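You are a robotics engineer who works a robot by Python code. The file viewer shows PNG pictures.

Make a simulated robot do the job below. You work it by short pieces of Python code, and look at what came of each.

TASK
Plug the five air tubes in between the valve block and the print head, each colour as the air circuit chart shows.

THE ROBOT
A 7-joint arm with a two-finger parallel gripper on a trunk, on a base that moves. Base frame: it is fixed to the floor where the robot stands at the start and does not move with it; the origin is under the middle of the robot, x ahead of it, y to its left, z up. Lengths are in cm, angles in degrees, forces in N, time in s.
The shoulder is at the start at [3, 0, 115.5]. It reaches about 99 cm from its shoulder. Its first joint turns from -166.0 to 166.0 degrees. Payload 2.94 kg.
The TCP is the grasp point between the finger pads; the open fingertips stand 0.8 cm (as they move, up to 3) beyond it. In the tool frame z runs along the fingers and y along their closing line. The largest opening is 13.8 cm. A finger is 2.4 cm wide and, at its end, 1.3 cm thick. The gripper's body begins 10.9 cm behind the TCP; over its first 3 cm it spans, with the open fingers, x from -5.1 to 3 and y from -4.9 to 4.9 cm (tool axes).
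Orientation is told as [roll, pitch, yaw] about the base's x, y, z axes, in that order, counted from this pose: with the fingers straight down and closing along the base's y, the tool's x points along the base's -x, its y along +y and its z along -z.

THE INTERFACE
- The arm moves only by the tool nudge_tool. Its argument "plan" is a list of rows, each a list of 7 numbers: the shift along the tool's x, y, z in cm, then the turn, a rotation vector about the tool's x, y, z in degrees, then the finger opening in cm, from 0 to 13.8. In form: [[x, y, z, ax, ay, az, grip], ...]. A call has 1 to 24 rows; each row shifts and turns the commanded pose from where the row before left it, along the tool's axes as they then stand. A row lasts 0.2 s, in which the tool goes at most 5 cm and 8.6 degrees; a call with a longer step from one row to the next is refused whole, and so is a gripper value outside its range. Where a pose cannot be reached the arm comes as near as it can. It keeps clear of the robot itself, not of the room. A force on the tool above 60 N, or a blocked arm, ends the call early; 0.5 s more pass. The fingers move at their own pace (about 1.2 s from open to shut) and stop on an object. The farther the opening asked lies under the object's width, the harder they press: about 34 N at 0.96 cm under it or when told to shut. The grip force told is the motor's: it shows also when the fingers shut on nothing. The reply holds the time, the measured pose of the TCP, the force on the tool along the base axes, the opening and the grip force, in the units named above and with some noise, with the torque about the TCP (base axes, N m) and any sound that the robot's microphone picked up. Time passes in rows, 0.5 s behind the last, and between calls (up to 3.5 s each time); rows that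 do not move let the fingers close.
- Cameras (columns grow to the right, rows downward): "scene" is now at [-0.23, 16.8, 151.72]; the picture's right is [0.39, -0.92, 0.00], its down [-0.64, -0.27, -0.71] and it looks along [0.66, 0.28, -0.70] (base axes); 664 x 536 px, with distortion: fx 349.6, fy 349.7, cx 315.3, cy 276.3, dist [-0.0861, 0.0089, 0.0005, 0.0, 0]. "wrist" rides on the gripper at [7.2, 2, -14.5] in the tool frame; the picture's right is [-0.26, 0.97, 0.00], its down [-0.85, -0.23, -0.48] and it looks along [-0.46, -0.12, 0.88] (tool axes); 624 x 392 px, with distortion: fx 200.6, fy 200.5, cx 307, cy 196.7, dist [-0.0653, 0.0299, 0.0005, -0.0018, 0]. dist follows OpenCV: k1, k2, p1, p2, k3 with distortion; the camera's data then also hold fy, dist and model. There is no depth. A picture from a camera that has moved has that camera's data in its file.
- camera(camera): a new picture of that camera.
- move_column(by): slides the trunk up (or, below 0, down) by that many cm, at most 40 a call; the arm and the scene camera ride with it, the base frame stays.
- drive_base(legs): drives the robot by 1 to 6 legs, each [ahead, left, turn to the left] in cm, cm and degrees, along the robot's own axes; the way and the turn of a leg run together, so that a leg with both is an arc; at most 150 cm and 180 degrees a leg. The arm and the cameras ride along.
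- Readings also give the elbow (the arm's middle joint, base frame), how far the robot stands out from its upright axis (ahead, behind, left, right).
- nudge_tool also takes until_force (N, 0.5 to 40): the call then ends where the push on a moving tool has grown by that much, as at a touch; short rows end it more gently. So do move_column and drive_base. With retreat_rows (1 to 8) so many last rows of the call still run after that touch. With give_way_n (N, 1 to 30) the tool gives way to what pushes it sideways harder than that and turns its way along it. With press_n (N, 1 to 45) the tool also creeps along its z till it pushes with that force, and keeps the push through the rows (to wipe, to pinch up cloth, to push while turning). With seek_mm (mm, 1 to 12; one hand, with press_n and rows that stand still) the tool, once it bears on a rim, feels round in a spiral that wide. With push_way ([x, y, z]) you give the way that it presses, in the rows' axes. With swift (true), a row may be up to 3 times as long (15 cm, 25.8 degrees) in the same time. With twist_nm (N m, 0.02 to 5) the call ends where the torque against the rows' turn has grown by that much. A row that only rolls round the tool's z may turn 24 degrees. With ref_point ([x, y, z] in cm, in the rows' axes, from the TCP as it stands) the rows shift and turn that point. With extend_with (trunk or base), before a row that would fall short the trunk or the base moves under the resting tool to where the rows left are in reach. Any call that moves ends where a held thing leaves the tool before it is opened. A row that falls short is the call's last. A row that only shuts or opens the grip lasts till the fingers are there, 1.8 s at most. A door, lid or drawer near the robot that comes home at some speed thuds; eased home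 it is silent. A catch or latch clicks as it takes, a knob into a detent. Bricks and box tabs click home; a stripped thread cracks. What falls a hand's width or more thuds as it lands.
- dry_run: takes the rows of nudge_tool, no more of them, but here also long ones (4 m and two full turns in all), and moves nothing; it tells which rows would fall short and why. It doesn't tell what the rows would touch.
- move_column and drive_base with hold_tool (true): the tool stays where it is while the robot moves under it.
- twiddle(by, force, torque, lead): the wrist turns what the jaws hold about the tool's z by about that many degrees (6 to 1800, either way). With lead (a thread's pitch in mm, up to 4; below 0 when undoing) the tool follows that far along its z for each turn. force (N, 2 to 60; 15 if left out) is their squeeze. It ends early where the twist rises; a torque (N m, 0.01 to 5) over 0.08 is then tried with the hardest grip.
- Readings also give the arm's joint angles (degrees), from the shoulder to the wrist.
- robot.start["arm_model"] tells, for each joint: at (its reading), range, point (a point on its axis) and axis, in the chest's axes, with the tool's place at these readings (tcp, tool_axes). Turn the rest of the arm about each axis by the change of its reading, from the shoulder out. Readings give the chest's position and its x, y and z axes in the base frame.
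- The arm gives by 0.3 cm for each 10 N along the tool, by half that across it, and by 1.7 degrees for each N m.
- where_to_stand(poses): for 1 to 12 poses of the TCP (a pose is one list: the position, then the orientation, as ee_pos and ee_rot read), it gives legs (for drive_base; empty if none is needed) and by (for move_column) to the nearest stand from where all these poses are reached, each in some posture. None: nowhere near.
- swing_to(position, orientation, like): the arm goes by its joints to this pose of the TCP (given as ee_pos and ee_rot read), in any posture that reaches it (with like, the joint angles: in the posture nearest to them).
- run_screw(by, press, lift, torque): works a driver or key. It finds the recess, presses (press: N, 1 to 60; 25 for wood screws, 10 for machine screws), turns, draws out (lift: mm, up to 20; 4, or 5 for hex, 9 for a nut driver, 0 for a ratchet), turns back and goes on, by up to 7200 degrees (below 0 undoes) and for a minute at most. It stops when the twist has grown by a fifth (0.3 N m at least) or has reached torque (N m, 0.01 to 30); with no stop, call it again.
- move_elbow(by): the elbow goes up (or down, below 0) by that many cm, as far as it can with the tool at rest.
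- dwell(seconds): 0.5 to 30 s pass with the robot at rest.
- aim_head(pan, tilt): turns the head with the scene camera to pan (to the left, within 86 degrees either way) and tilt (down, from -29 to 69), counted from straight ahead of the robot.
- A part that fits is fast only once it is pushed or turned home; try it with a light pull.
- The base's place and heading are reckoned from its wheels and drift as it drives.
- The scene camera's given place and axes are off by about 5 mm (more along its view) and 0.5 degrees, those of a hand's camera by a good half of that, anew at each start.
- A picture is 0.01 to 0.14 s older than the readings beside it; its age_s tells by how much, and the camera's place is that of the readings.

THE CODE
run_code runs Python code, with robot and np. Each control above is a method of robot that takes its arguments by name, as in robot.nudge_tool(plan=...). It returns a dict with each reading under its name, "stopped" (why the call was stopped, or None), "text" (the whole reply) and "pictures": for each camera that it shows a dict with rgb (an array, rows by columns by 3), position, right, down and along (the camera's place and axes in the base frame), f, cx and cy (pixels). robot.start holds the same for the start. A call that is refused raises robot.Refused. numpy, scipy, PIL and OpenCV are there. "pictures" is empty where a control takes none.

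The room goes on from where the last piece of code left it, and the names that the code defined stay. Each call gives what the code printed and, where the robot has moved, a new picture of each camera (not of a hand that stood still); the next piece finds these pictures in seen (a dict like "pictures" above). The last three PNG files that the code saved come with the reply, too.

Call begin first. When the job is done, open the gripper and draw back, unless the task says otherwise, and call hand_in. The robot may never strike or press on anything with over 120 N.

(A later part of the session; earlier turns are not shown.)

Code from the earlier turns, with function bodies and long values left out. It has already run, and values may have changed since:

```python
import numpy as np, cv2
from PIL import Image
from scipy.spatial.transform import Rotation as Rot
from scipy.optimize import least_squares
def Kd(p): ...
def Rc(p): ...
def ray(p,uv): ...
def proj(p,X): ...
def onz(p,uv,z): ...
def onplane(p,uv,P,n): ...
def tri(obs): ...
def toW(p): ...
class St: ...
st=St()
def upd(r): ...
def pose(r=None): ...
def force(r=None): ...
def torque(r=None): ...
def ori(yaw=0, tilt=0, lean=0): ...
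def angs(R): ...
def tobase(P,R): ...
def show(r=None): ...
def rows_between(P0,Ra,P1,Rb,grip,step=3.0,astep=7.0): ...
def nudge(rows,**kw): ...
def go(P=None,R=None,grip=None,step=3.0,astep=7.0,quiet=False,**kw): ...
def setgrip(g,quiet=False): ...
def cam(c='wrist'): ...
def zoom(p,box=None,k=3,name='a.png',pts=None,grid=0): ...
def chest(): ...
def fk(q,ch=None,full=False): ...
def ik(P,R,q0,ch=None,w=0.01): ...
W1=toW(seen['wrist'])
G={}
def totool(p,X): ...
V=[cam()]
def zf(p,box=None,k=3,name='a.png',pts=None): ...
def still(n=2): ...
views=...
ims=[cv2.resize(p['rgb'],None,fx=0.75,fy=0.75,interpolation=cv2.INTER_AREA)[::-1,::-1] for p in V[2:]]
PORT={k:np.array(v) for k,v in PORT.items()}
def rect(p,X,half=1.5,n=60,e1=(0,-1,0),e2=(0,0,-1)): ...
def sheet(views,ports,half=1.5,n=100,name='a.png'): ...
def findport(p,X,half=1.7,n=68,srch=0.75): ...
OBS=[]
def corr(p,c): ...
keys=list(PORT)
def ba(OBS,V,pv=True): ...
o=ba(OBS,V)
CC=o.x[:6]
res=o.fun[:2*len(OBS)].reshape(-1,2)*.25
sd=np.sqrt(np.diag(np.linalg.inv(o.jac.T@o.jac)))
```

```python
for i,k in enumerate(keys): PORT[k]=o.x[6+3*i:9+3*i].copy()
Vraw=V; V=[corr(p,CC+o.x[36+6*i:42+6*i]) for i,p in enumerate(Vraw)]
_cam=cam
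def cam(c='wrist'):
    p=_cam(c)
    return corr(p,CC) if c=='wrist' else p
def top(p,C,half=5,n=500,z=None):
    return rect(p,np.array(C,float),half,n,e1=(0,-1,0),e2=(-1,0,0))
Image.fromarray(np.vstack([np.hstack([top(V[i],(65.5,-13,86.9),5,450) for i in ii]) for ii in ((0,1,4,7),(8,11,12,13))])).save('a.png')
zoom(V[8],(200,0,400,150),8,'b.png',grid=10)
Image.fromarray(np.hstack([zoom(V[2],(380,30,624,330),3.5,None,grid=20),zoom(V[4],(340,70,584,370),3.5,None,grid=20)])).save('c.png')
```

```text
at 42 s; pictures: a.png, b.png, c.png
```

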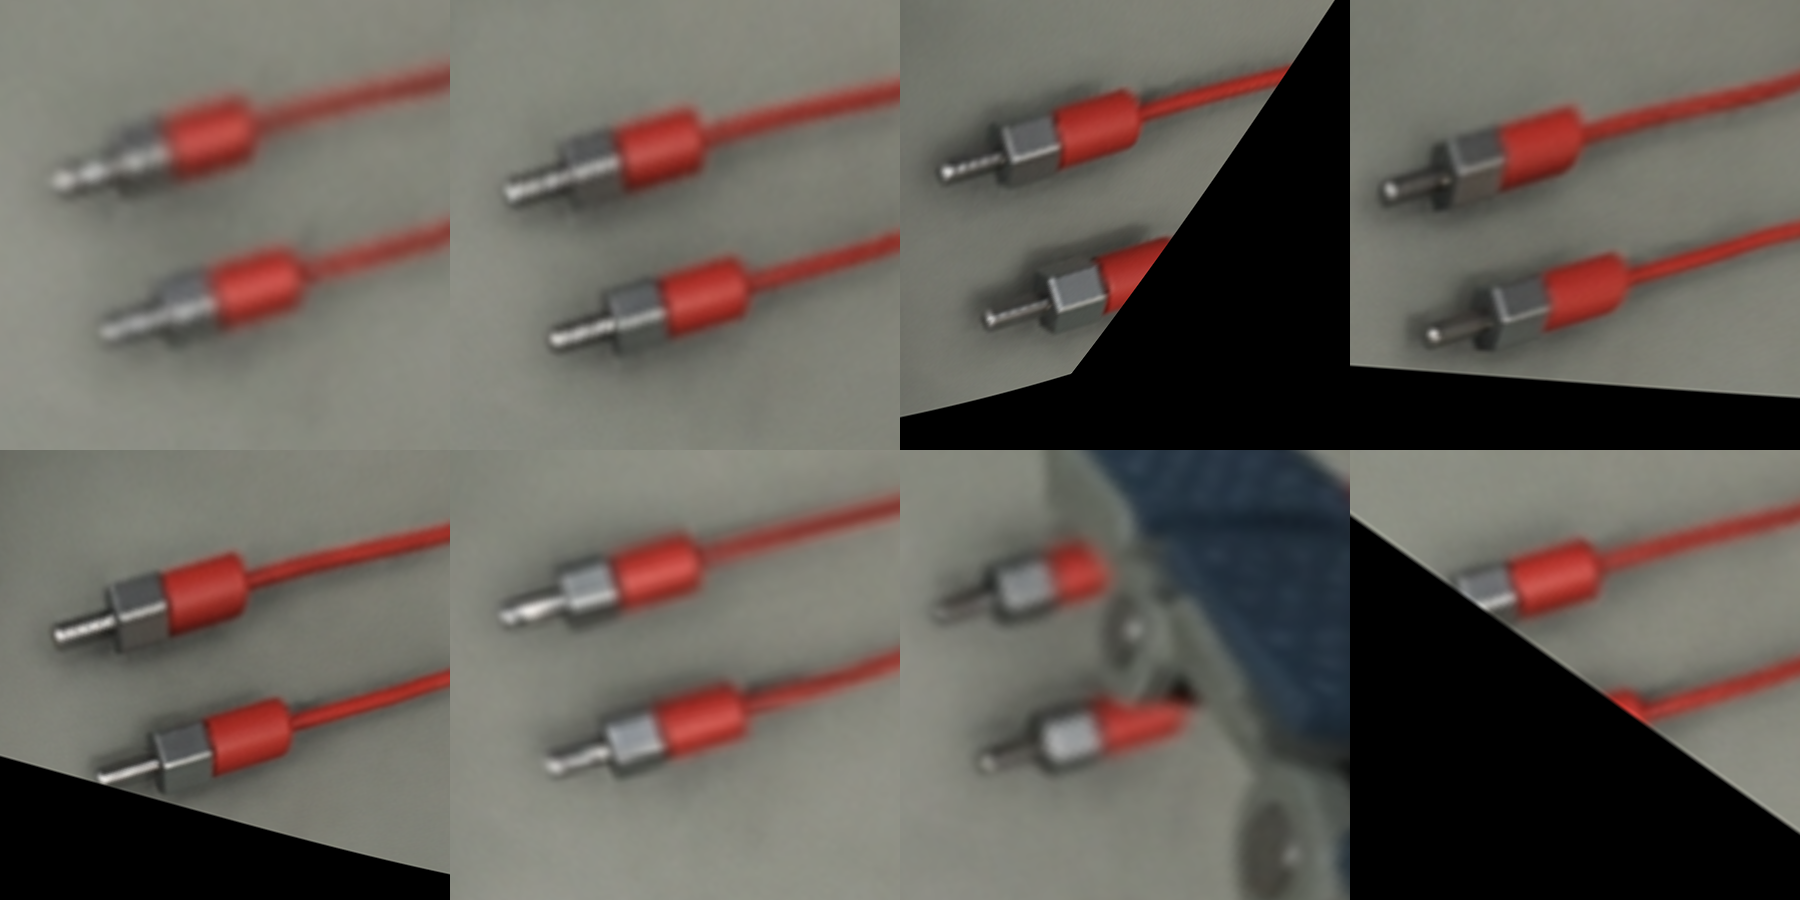

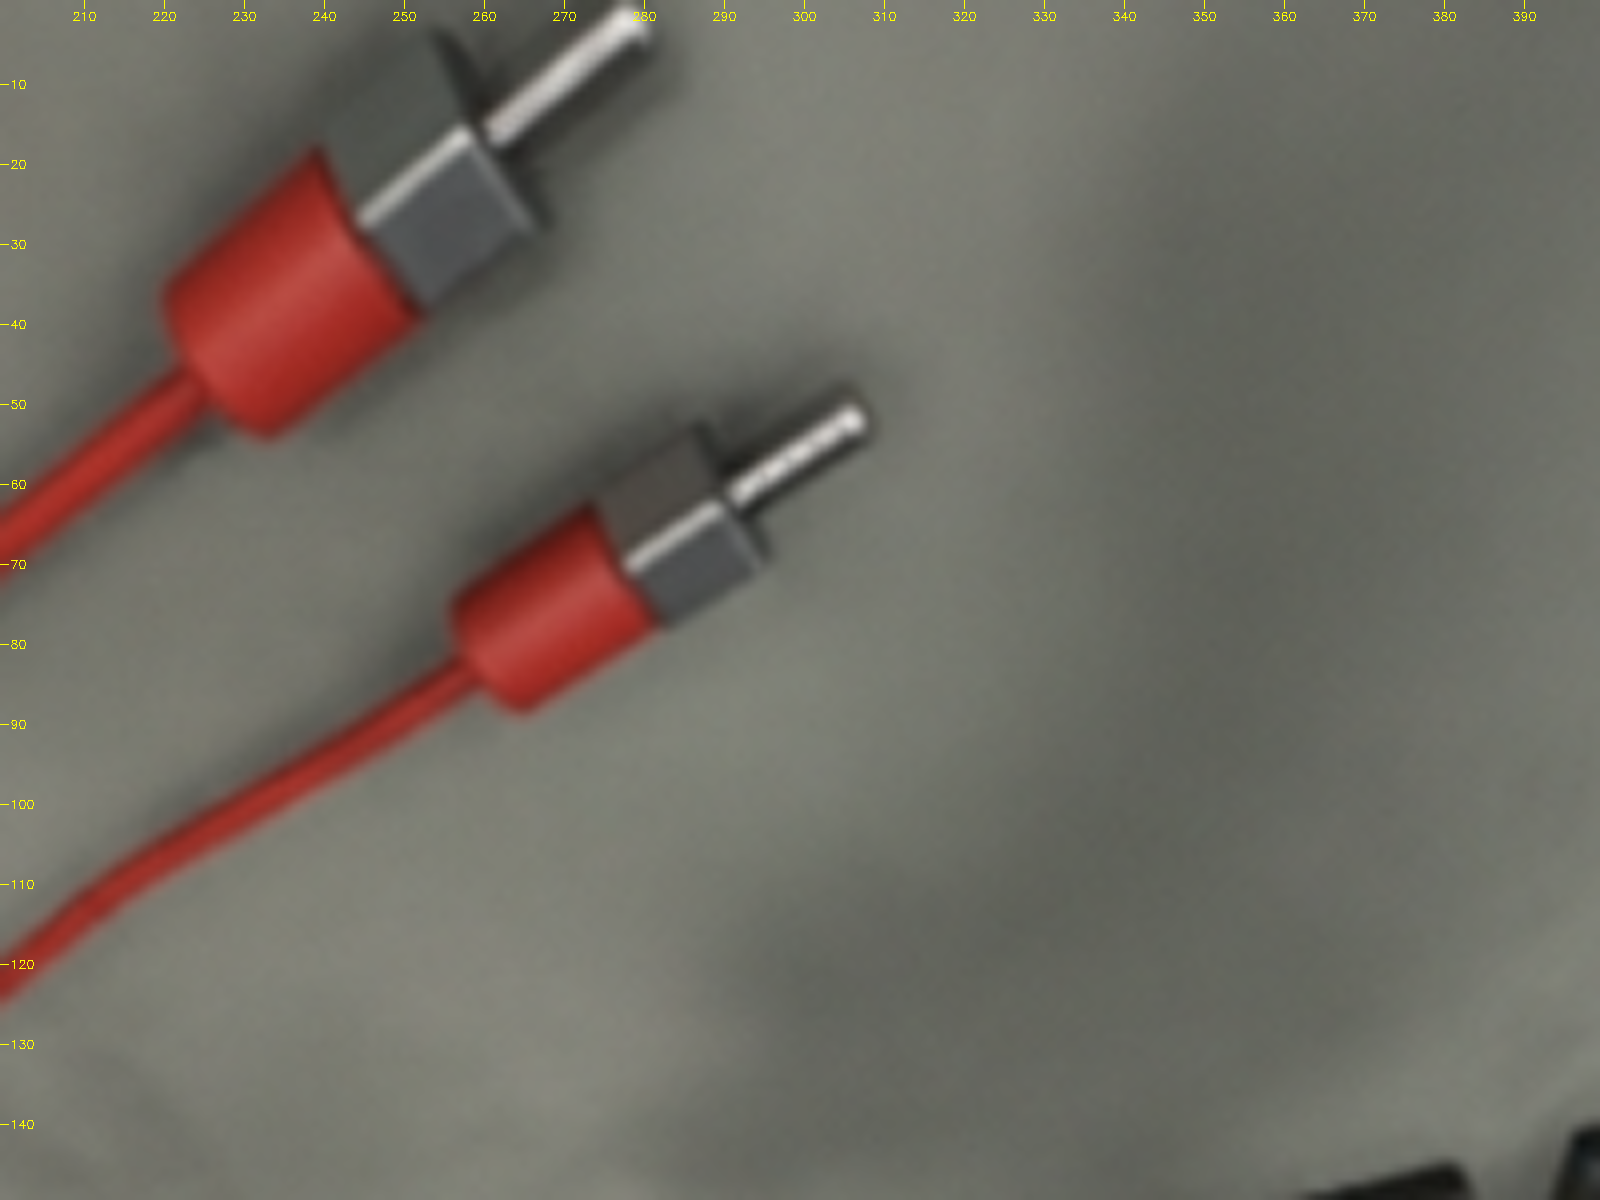

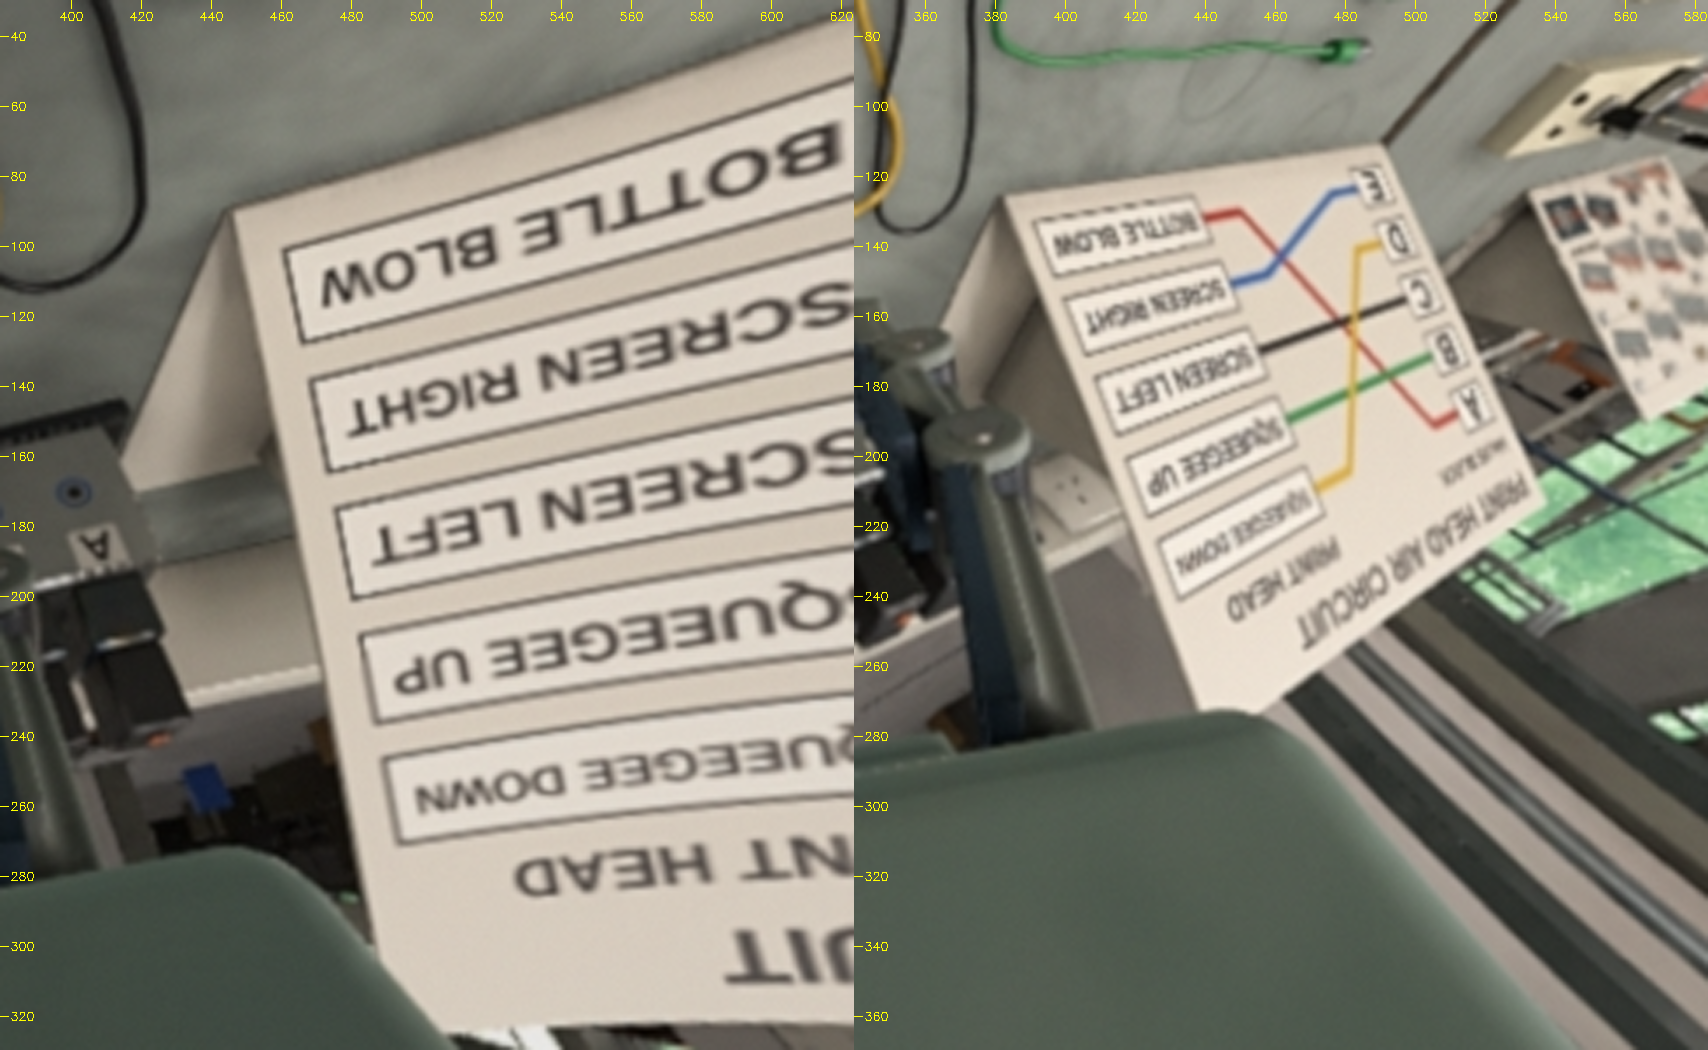

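```python
print('chart bottom R',tri([(V[2],(446.5,90)),(V[4],(382,126)),(V[0],(501,70))]))
S2=toW(seen['scene'])
W1c=corr(W1,CC)
print('chart top R',tri([(V[0],(543.5,222)),(W1c,(502,269.5))]))
print('chart bottom L',tri([(V[4],(491,110.5)),(W1c,(600,139.5))]))
# touch the table at a clear spot, at the grasp tilt
go((68,-8,105),ori(0,30),grip=2.6,quiet=True)
go((70,-4,92.5),ori(0,30)); still()
r=go((70,-4,87.5),step=0.3,until_force=3)
r=still(3); show()
Pt,Rt=pose(); pT=cam()
go(Pt+[0,0,4],ori(0,0)); 
r=go(np.array([Pt[0],Pt[1],87.5]),step=0.3,until_force=3)
r=still(3); show(); Pt0,Rt0=pose()
go(Pt0+[0,0,6],ori(0,30))
```

```text
chart bottom R (array([74.53, 26.54, 85.16]), [array([ 0.1, -0.3]), array([0.2, 0. ]), array([-0.3,  0.2])])
chart top R (array([ 89.08,  26.21, 111.52]), [array([-0.1,  0.1]), array([ 0. , -0.1])])
chart bottom L (array([73.66, 67.79, 85.9 ]), [array([-0.1,  0.5]), array([-0.1, -0.4])])
t 45.0 P [70.1  -3.79 92.57] yaw/tilt/lean [ 0.3 29.9  0.2] F [0.4 0.4 0. ] T [ 0.    0.   -0.02] gap 2.6 gf 0.1 q [32.7, 32.0, 36.3, 102.6, -39.4, 24.7, 26.9] stopped None
  >> ["joints allow a turn about the tool's z of: [230.0, -220.0]"]
t 49.4 P [69.96 -3.96 88.08] yaw/tilt/lean [ 0.2 29.9  0.1] F [ 0.  -0.6  1.2] T [-0.03  0.01  0.03] gap 2.6 gf 0.0 q [27.9, 34.7, 29.5, 104.4, -43.3, 18.6, 31.2] stopped stopped in row 17: the force on the tool changed by as much as was asked; the commanded pose now lies on the row's line, as far along as the tool got
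  >> ["joints allow a turn about the tool's z of: [230.0, -220.0]", "stopped in row 17: the force on the tool changed by as much as was asked; the commanded pose now lies on the row's line, as far along as the tool got"]
t 50.0 P [69.85 -3.96 88.15] yaw/tilt/lean [ 0.3 29.9  0.2] F [-0.5  1.1 -0.3] T [ 0.01 -0.01  0.  ] gap 2.6 gf 0.0 q [27.9, 34.6, 29.5, 104.7, -43.3, 18.5, 31.2] stopped None
  >> ['mean force: [0.19, -0.17, 0.05]', "joints allow a turn about the tool's z of: [230.0, -220.0]"]
t 51.5 P [69.94 -3.88 92.09] yaw/tilt/lean [-0.  -0.1  0.2] F [-0.7 -0.3  0.4] T [0.01 0.   0.  ] gap 2.6 gf 0.1 q [23.6, 50.4, 37.9, 65.1, -29.4, 73.6, 12.3] stopped None
  >> ["joints allow a turn about the tool's z of: [180.0, -200.0]"]
t 55.3 P [69.72 -4.   87.95] yaw/tilt/lean [-0.1  0.2  0. ] F [-0.  -0.4  0.8] T [0.   0.   0.01] gap 2.6 gf 0.1 q [23.5, 52.4, 36.2, 68.4, -30.2, 68.3, 13.2] stopped stopped in row 16: the force on the tool changed by as much as was asked; the commanded pose now lies on the row's line, as far along as the tool got
  >> ["joints allow a turn about the tool's z of: [200.0, -200.0]", "stopped in row 16: the force on the tool changed by as much as was asked; the commanded pose now lies on the row's line, as far along as the tool got"]
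t 55.9 P [69.72 -4.   87.95] yaw/tilt/lean [-0.1  0.2  0. ] F [0.6 0.3 0.9] T [ 0.    0.02 -0.02] gap 2.6 gf 0.1 q [23.5, 52.4, 36.2, 68.4, -30.2, 68.3, 13.2] stopped None
  >> ['mean force: [0.5, 0.25, 0.25]', "joints allow a turn about the tool's z of: [200.0, -200.0]"]
t 57.3 P [69.65 -4.01 94.12] yaw/tilt/lean [-0.3 29.9 -0.1] F [0.5 0.9 0.2] T [-0.01  0.01  0.02] gap 2.6 gf 0.0 q [32.5, 29.5, 35.4, 102.7, -35.0, 25.7, 23.6] stopped None
  >> ["joints allow a turn about the tool's z of: [230.0, -220.0]"]
at 57 s; pictures: scene, wrist
```

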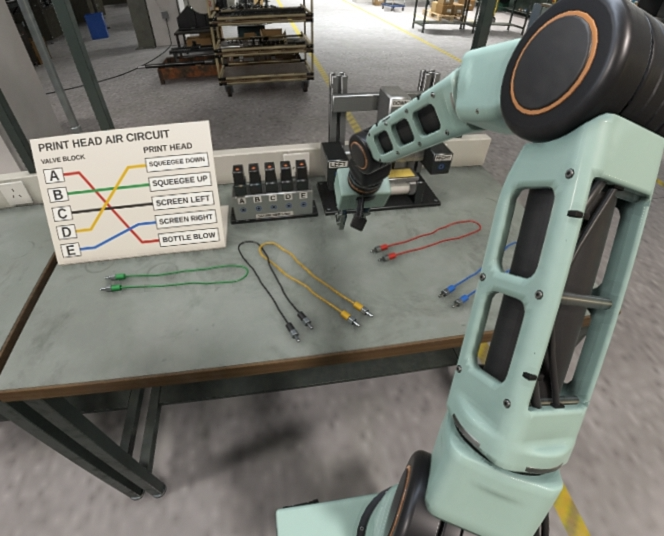

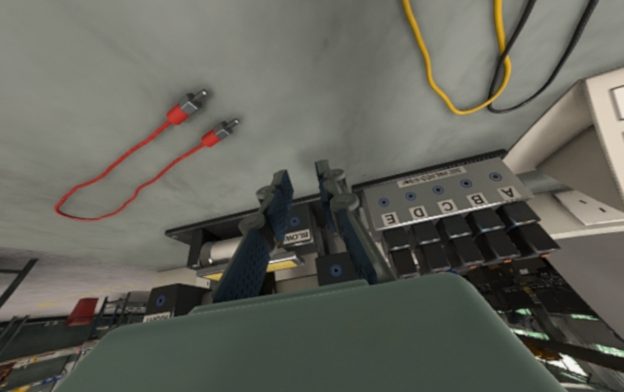

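```python
p=corr(G[4][0],CC)
zoom(p,(240,145,370,255),12,'a.png',grid=5)
print('cam in tool',totool(p,p['position']))
for uv in [(322.3,160),(278.3,171),(286,191)]:
    for z in (1.5,1.8,2.1,2.4): print(uv,totool(p,onplane(p,uv,p['P']+p['R'][:,2]*z,p['R'][:,2])))
# plug height by plane sweep on the red sleeve
def redc(p,z,C):
    im=top(p,(C[0],C[1],z),1.6,96).astype(float); m=(im[...,0]-np.maximum(im[...,1],im[...,2]))>40
    m=cv2.morphologyEx(m.astype(np.uint8),cv2.MORPH_OPEN,cv2.getStructuringElement(cv2.MORPH_ELLIPSE,(25,25)))
    yy,xx=np.nonzero(m); return np.array([C[0]-((yy.mean()+.5)/30-1.6),C[1]-((xx.mean()+.5)/30-1.6),z])
C=(67.3,-12.65)
vs=[V[i] for i in (0,1,4,7,8,11,13)]+[pT]
obs=[(p,proj(p,redc(p,86.9,C))) for p in vs]
print(tri(obs))
```

```text
cam in tool [  7.29   2.46 -14.43]
(322.3, 160) [1.87 2.24 1.5 ]
(322.3, 160) [1.77 2.24 1.8 ]
(322.3, 160) [1.66 2.23 2.1 ]
(322.3, 160) [1.56 2.23 2.4 ]
(278.3, 171) [ 1.9  -1.58  1.5 ]
(278.3, 171) [ 1.79 -1.66  1.8 ]
(278.3, 171) [ 1.69 -1.74  2.1 ]
(278.3, 171) [ 1.59 -1.81  2.4 ]
(286, 191) [-0.09 -1.54  1.5 ]
(286, 191) [-0.23 -1.62  1.8 ]
(286, 191) [-0.37 -1.69  2.1 ]
(286, 191) [-0.51 -1.77  2.4 ]
(array([ 68.03, -12.81,  85.99]), [array([-0.1, -0.1]), array([0.6, 1. ]), array([-1.5, -1.1]), array([0.3, 0.1]), array([-0.2,  0.3]), array([-0.5,  0.1]), array([-0.5, -0.1]), array([ 1.6, -0. ])])
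at 57 s; pictures: a.png
```

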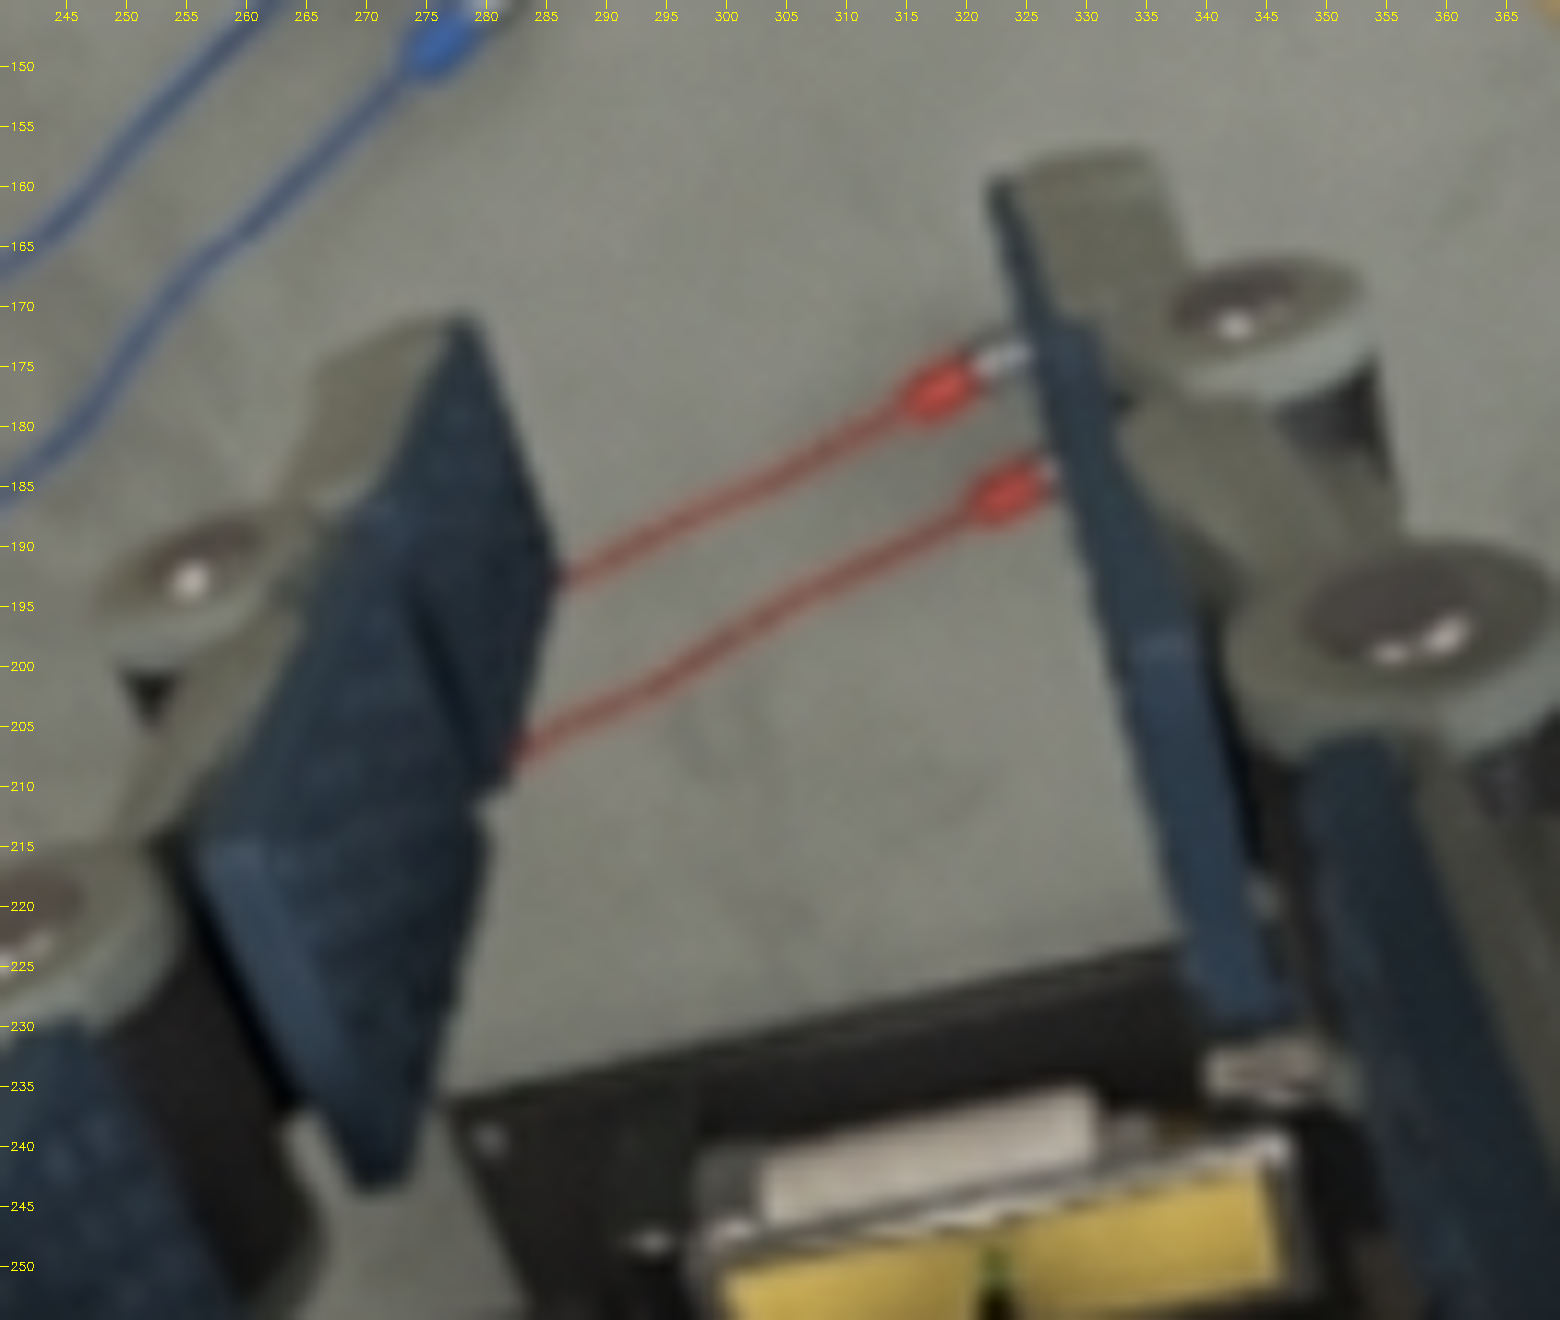

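```python
ZP=86.0
def dirs(yaw):
    a=np.radians(yaw); return np.array([np.cos(a),np.sin(a),0]),np.array([-np.sin(a),np.cos(a),0])
def plugview(p,C,yaw,half=4,n=640,z=None):
    # C = centre of the sleeve; picture up = toward the tip
    d,l=dirs(yaw); C=np.array([C[0],C[1],ZP if z is None else z])
    im=rect(p,C,half,n,e1=-l,e2=-d).copy(); k=n/(2*half)
    f=lambda a,b:(int(round(n/2-b*k)),int(round(n/2-a*k)))
    for a in range(-int(half)+1,int(half)):
        cv2.line(im,(0,f(a,0)[1]),(12,f(a,0)[1]),(255,255,0),1); cv2.putText(im,str(a),(14,f(a,0)[1]+4),0,0.45,(255,255,0),1)
        cv2.line(im,(f(0,a)[0],0),(f(0,a)[0],12),(255,255,0),1); cv2.putText(im,str(a),(f(0,a)[0]-4,26),0,0.45,(255,255,0),1)
    for a0,a1,w in PG: cv2.rectangle(im,f(a0,-w),f(a1,w),(255,0,255),1)
    return im
PG=[(-0.95,0.95,0.7),(0.95,2.2,0.7),(2.2,3.8,0.3)]
Image.fromarray(np.hstack([plugview(V[i],(68.03,-12.81),104.5,5,600) for i in (1,8,11)])).save('a.png')
def topmap(p,u0=38,u1=92,v0=-50,v1=60,k=14,z=85.6,name='b.png'):
    U,Vv=np.meshgrid(u1-(np.arange(int((u1-u0)*k))+.5)/k,v1-(np.arange(int((v1-v0)*k))+.5)/k,indexing='ij')
    Xs=np.stack([U,Vv,U*0+z],-1).reshape(-1,3)
    Y=(Xs-p['position'])@Rc(p); x=Y[:,0]/Y[:,2]; y=Y[:,1]/Y[:,2]; r2=x*x+y*y; d=p['dist']; s_=1+d[0]*r2+d[1]*r2*r2
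    uu=p['f']*(x*s_+2*d[2]*x*y+d[3]*(r2+2*x*x))+p['cx']; vv=p['fy']*(y*s_+d[2]*(r2+2*y*y)+2*d[3]*x*y)+p['cy']
    uu[Y[:,2]<1]=-10
    im=cv2.remap(p['rgb'],uu.reshape(U.shape).astype(np.float32),vv.reshape(U.shape).astype(np.float32),cv2.INTER_CUBIC)
    stp=5
    for u in range(int(np.ceil(u0/stp))*stp,int(u1),stp):
        cv2.putText(im,str(u),(2,int((u1-u)*k)+4),0,0.45,(255,255,0),1)
        for v in range(int(np.ceil(v0/stp))*stp,int(v1),stp): cv2.drawMarker(im,(int((v1-v)*k),int((u1-u)*k)),(255,255,255),cv2.MARKER_CROSS,4,1)
    for v in range(int(np.ceil(v0/stp))*stp,int(v1),stp): cv2.putText(im,str(v),(int((v1-v)*k)-8,12),0,0.45,(255,255,0),1)
    if name: Image.fromarray(im).save(name)
    return im
topmap(corr(G[0.0][0],CC),k=15,z=86.0)
```

```text
at 57 s; pictures: a.png, b.png
```

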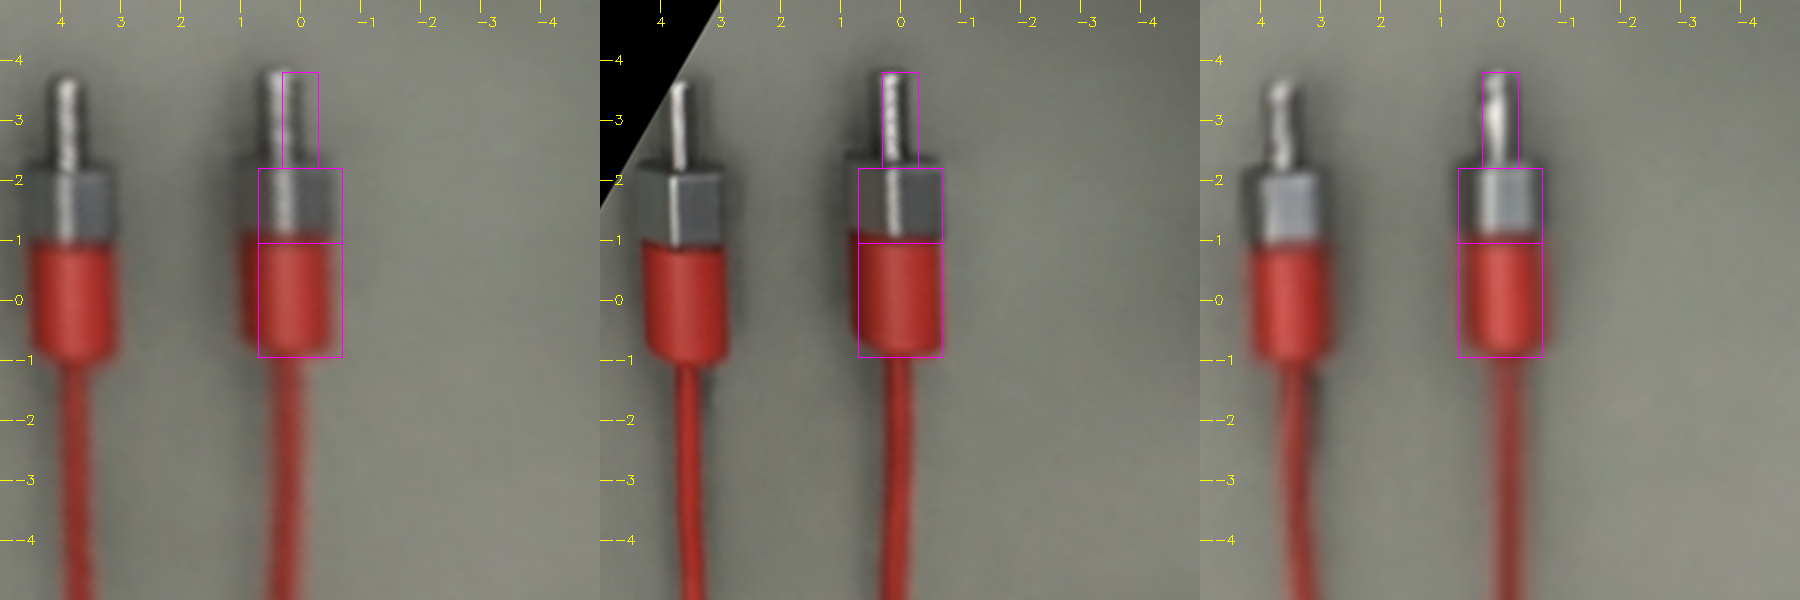

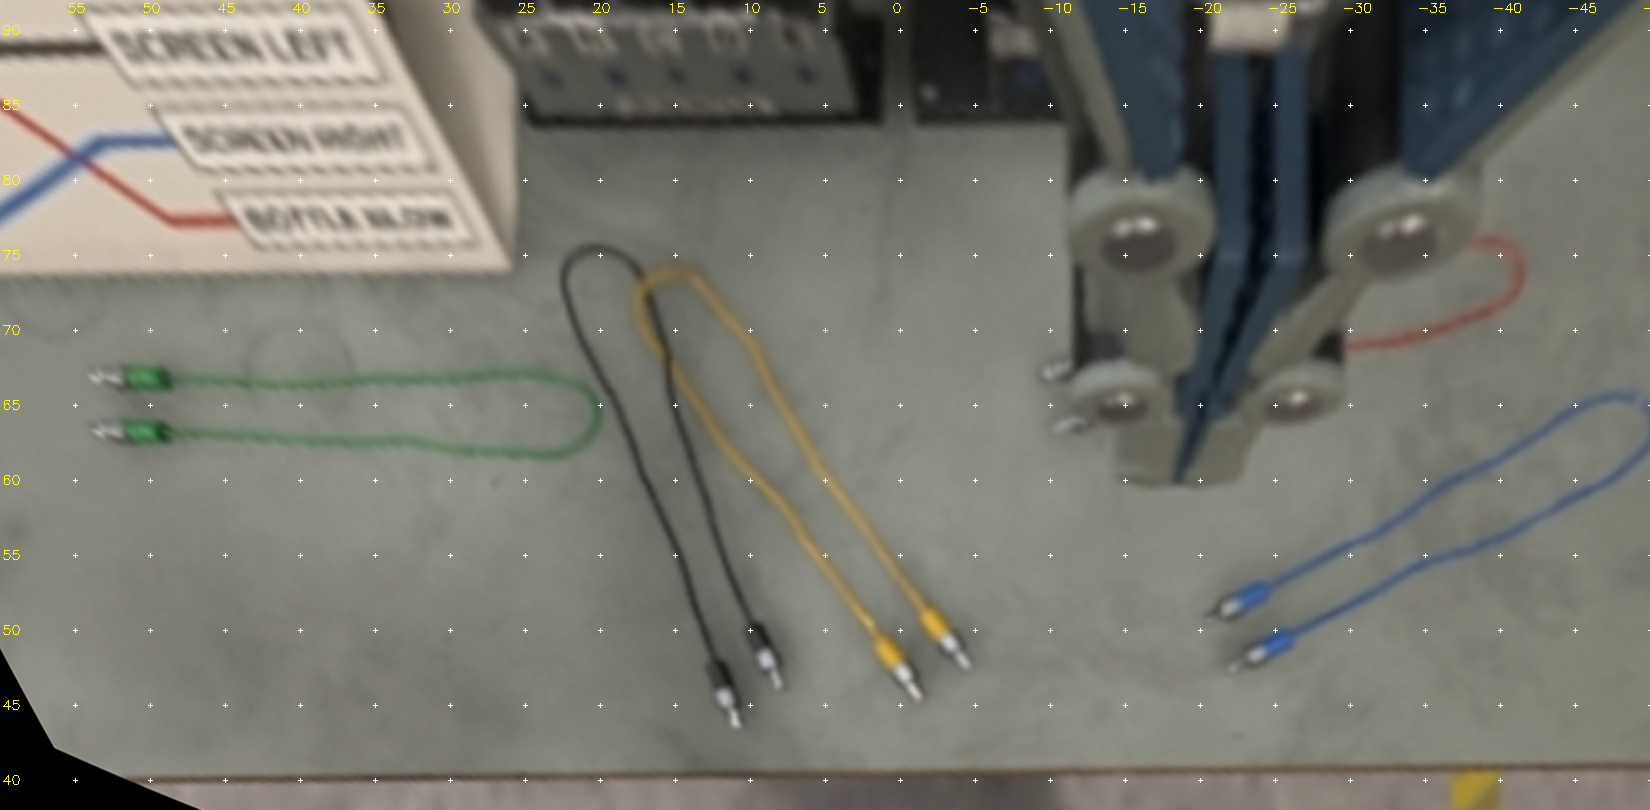

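```python
PG=[(-1,1,0.7),(1,2.2,0.7),(2.2,3.8,0.3)]
TILT=25; AOFF=-0.7
def fine(P,R,tol=0.06,atol=0.3,n=3,**kw):
    for i in range(n):
        P0,Ra=pose(); e=np.linalg.norm(P0-P); ea=np.degrees(Rot.from_matrix(Ra.T@R).magnitude())
        if e<tol and ea<atol: break
        r=nudge(rows_between(P0,Ra,P,R,st.grip,1.5,5)+[[0,0,0,0,0,0,st.grip]],**kw)
        if r['stopped']: show(); break
def gpose(C,yaw,h=0):
    d,l=dirs(yaw); return np.array([C[0],C[1],88.27+h])+AOFF*d, ori(yaw,TILT)
def hover(C,yaw,h=5,g=2.4):
    P,R=gpose(C,yaw,h); go(P,R,grip=g,quiet=True); fine(P,R); show()
    p=cam(); Image.fromarray(plugview(p,C,yaw,5,700)).save('a.png'); return p
C=np.array([68.03,-12.81]); yaw=105
go((66,-8,99),ori(50,25),quiet=True)
p=hover(C,yaw)
```

```text
t 63.1 P [ 68.01 -13.41  93.34] yaw/tilt/lean [105.4  25.2  -0.1] F [-0.1 -0.1  0. ] T [-0.03 -0.02 -0.03] gap 2.38 gf 0.1 q [40.8, 71.1, 68.0, 41.3, -37.1, 98.0, -106.2] stopped None
  >> ["joints allow a turn about the tool's z of: [290.0, -70.0]"]
at 63 s; pictures: scene, wrist, a.png
```

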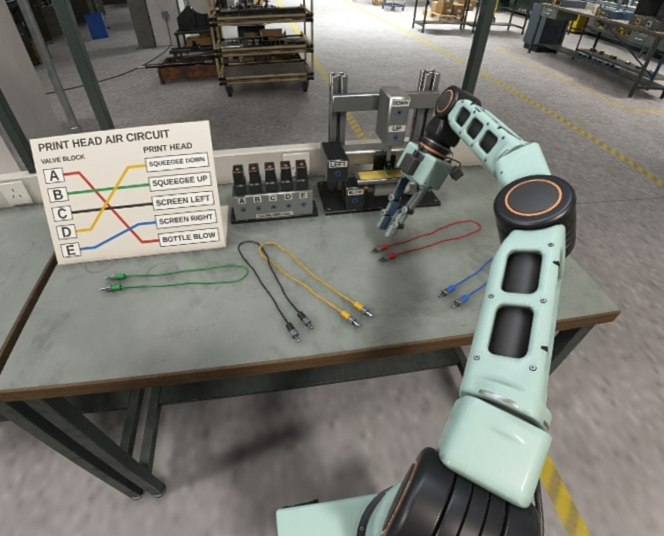

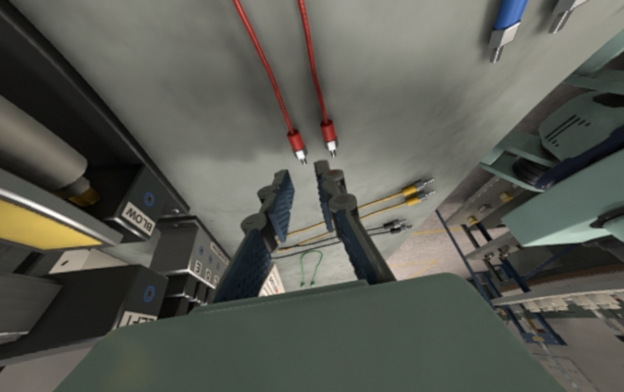

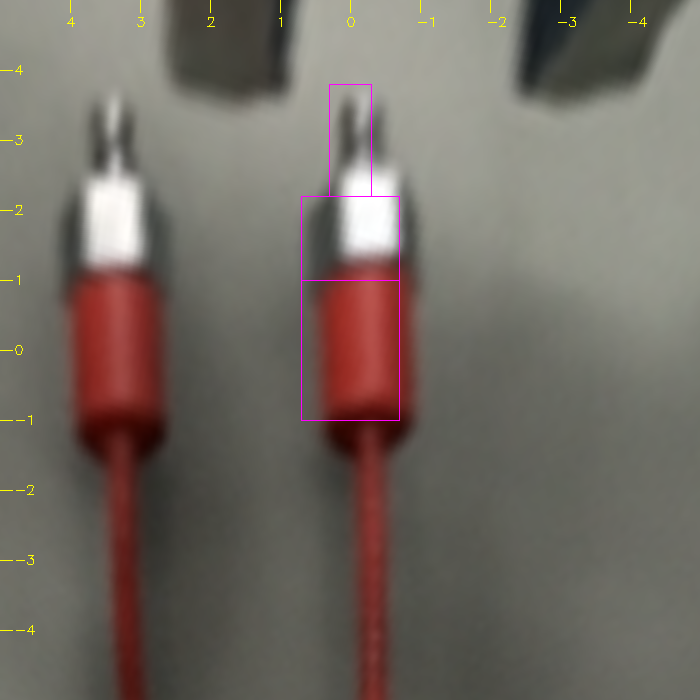

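```python
def adj(C,yaw,a,b,dy=0):
    d,l=dirs(yaw); return np.array(C[:2])+(a*d+b*l)[:2], yaw+dy
YOFF=0.15
def descend(C,yaw):
    d,l=dirs(yaw)
    P,R=gpose(C,yaw,2.0); P=P-YOFF*l; go(P,R,step=1.5,quiet=True); fine(P,R)
    r=go(P-[0,0,2.5],R,step=0.3,until_force=3,quiet=True)
    Pc,_=pose()
    z=max(Pc[2]+0.15,88.2)
    fine(np.array([P[0],P[1],z]),R,n=2); show()
    p=cam(); zoom(p,(250,130,370,240),6,'a.png',grid=10); return p
C,yaw=adj(C,yaw,-0.2,-0.25,1.5)
p=descend(C,yaw)
```

```text
t 68.3 P [ 68.63 -13.52  88.1 ] yaw/tilt/lean [106.6  25.2   0. ] F [ 0.3 -0.8  0.2] T [-0.   -0.02  0.01] gap 2.38 gf 0.2 q [40.5, 75.7, 67.9, 41.6, -40.1, 94.9, -108.4] stopped stopped in row 9: the force on the tool changed by as much as was asked; the commanded pose now lies on the row's line, as far along as the tool got
  >> ["joints allow a turn about the tool's z of: [300.0, -70.0]", "stopped in row 9: the force on the tool changed by as much as was asked; the commanded pose now lies on the row's line, as far along as the tool got"]
t 69.2 P [ 68.7  -13.71  88.12] yaw/tilt/lean [106.7  25.3   0. ] F [ 0.1 -0.1 -0.4] T [0.04 0.04 0.03] gap 2.38 gf 0.4 q [40.2, 75.8, 67.8, 40.8, -40.1, 95.2, -108.7] stopped None
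  >> ["joints allow a turn about the tool's z of: [300.0, -70.0]"]
at 69 s; pictures: scene, wrist, a.png
```

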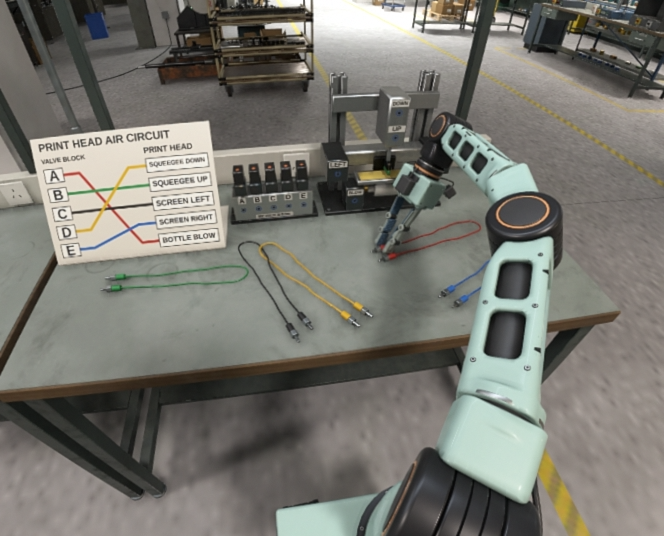

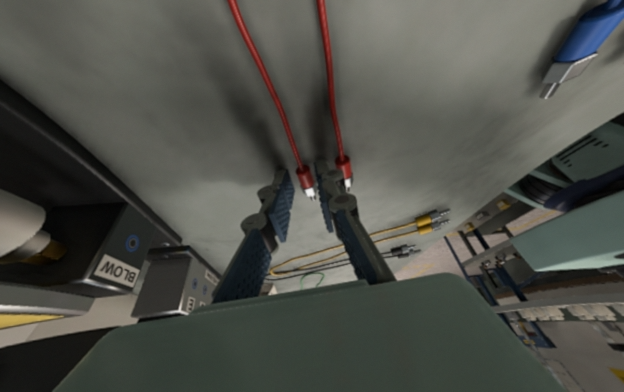

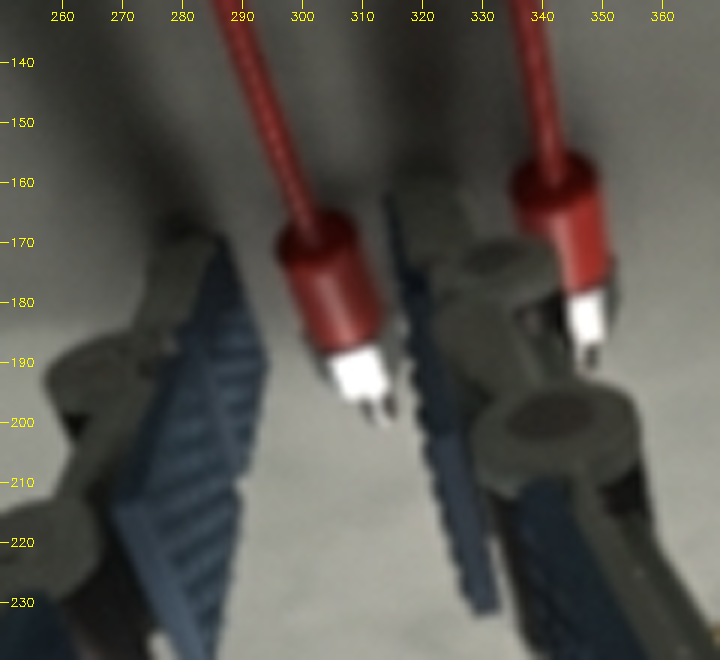

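```python
def wire(p,C3,d,box=None,k=8,col=(0,255,255),extra=None):
    d=np.array(d,float);d/=np.linalg.norm(d); l=np.cross([0,0,1],d); l/=np.linalg.norm(l); n=np.cross(d,l)
    c=proj(p,C3+1.2*d)
    if box is None: box=(int(c[0])-35,int(c[1])-40,int(c[0])+35,int(c[1])+40)
    z0=zoom(p,box,k,None,grid=10); z=z0.copy(); t=np.linspace(0,2*np.pi,25)[:,None]
    f=lambda X:np.round((proj(p,X)-box[:2]+.5)*k-.5).astype(np.int32)
    for a,rr in ((-1,.7),(-1,.2),(1,.7),(2.2,.7),(3.8,.3)):
        cv2.polylines(z,[f(C3+a*d+rr*(np.cos(t)*l+np.sin(t)*n))],True,col,1)
    if extra is not None:
        for rr in (0.3,0.75): cv2.polylines(z,[f(extra+rr*(np.cos(t)*np.array([0,1,0])+np.sin(t)*np.array([0,0,1])))],True,(255,255,0),1)
    return np.hstack([z0,z])
def close_lift(C,yaw,h=6):
    d,l=dirs(yaw)
    setgrip(0.0,True); r=still(2); show()
    p0=cam(); P,R=pose()
    Ct=R.T@(np.array([C[0],C[1],ZP])-P); Ct[1]=YOFF; dt=R.T@d; dt[1]=0
    st.Ct,st.dt=Ct,dt/np.linalg.norm(dt); print('plug in tool',st.Ct,st.dt)
    go(P+[0,0,h],R,step=1.5,quiet=True); still(); show()
    p1=cam()
    Image.fromarray(np.vstack([wire(q,q['P']+q['R']@st.Ct,q['R']@st.dt,box=(270,150,345,215)) for q in (p0,p1)])).save('a.png')
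    return p0,p1
p0,p1=close_lift(C,yaw)
```

```text
t 70.5 P [ 68.7  -13.69  88.11] yaw/tilt/lean [106.7  25.2  -0.1] F [-0.4  0.1  0. ] T [-0.02  0.03 -0.01] gap 1.36 gf 34.0 q [40.2, 75.8, 67.8, 40.8, -40.1, 95.2, -108.7] stopped None
  >> ['mean force: [-0.13, 0.18, 0.2]', "joints allow a turn about the tool's z of: [300.0, -70.0]"]
plug in tool [0.15 0.15 2.26] [-0.9   0.    0.43]
t 72.3 P [ 68.75 -13.59  94.11] yaw/tilt/lean [106.6  25.3   0. ] F [ 1.   0.4 -0.5] T [-0.01  0.03 -0.01] gap 1.36 gf 33.8 q [37.4, 72.2, 67.8, 34.3, -38.2, 101.9, -109.1] stopped None
  >> ['mean force: [0.03, -0.02, 0.19]', "joints allow a turn about the tool's z of: [290.0, -60.0]"]
at 72 s; pictures: scene, wrist, a.png
```

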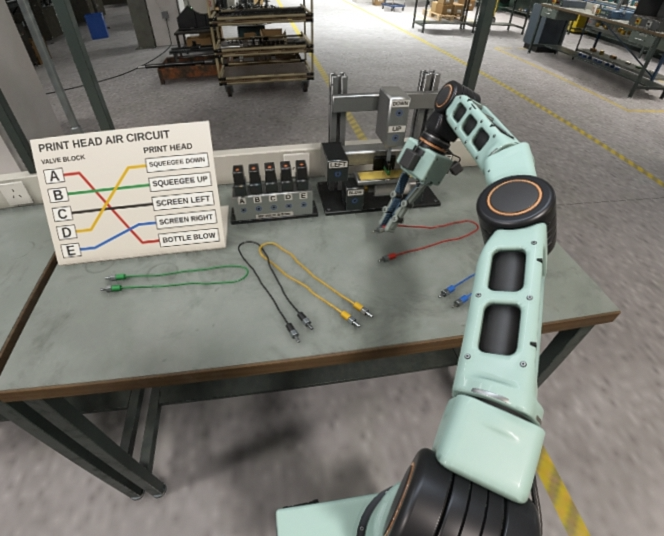

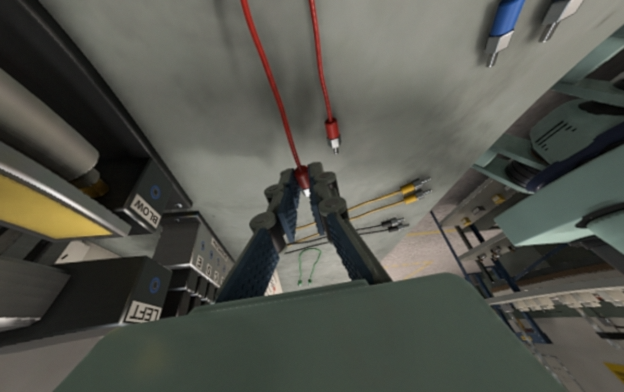

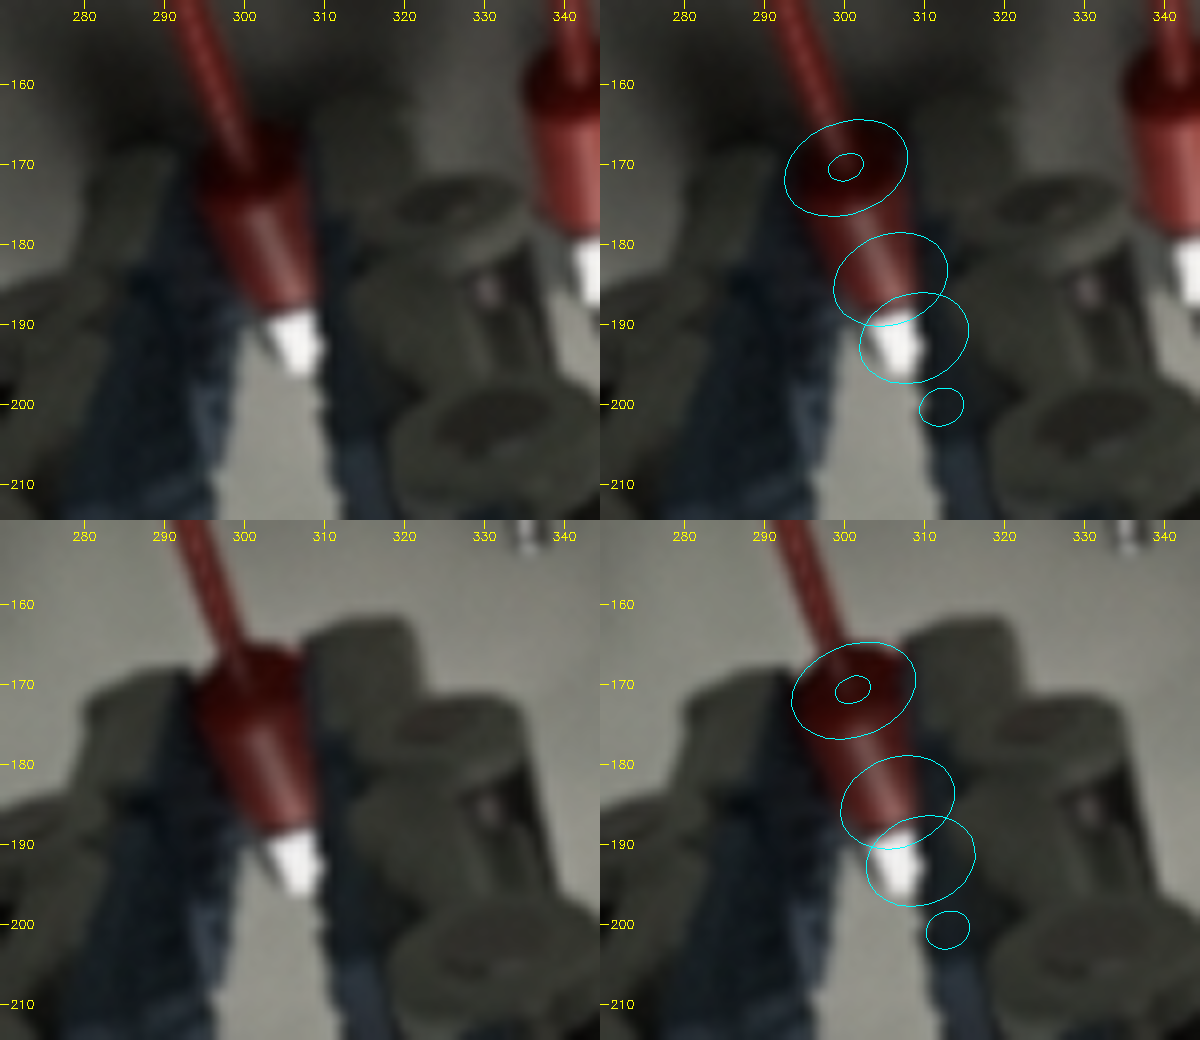

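```python
for q in V+[pT,p,p0,p1]:
    print(totool(q,q['position']), np.degrees(Rot.from_matrix((V[0]['R'].T@Rc(V[0])).T@(q['R'].T@Rc(q))).as_rotvec()))
NY=0.47; ND=dirs(NY)[0]; NL=dirs(NY)[1]
def ipose(X,back,lean=0):
    # tool pose that puts the stem tip `back` cm before the port X
    tl=np.degrees(np.arcsin(st.dt[2]))
    R=ori(NY,tl,lean); tip=st.Ct+3.8*st.dt
    return X-back*ND-R@tip,R
go((70,-12,95),ori(55,25),step=1.5,astep=5,quiet=True)
P,R=ipose(PORT['BLOW'],4)
go(P+[0,0,1],R,step=1.5,astep=5,quiet=True); fine(P,R); show()
p=cam(); zoom(p,(240,130,380,260),7,'a.png',grid=10,pts=[proj(p,PORT['BLOW']),proj(p,PORT['LEFT'])])
```

```text
[  7.28   2.26 -14.44] [0. 0. 0.]
[  7.34   2.28 -14.53] [-0.14 -0.12  0.14]
[  7.08   2.39 -14.61] [-0.03 -0.2   0.03]
[  7.16   2.21 -14.53] [ 0.05 -0.14  0.02]
[  7.26   2.32 -14.58] [ 0.08 -0.11 -0.08]
[  7.03   2.43 -14.51] [ 0.11 -0.18  0.04]
[  7.18   2.35 -14.61] [ 0.06 -0.01  0.1 ]
[  7.32   2.25 -14.55] [ 0.05 -0.06  0.  ]
[  7.34   2.19 -14.56] [-0.03 -0.06 -0.04]
[  7.19   2.28 -14.48] [ 0.12 -0.17  0.01]
[  7.24   2.31 -14.6 ] [-0.   -0.12  0.02]
[  7.16   2.19 -14.49] [ 0.11 -0.11  0.04]
[  7.15   2.28 -14.56] [-0.   -0.16 -0.02]
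[  7.15   2.31 -14.54] [ 0.15 -0.23  0.  ]
[  7.18   2.25 -14.66] [-0.06 -0.15  0.  ]
[  7.2    2.33 -14.47] [-0.02 -0.31  0.04]
[  7.08   2.44 -14.52] [-0.09 -0.19  0.12]
[  7.1    2.42 -14.53] [-0.14 -0.07  0.17]
[  7.09   2.38 -14.56] [ 0.06 -0.22  0.03]
t 79.5 P [75.81 -8.94 91.23] yaw/tilt/lean [ 0.3 25.3 -0.4] F [ 0.5 -0.1 -0.4] T [ 0.02 -0.01  0.  ] gap 1.36 gf 34.1 q [33.4, 44.6, 37.9, 83.0, -36.6, 37.7, 14.8] stopped None
  >> ["joints allow a turn about the tool's z of: [220.0, -200.0]"]
at 80 s; pictures: scene, wrist, a.png
```

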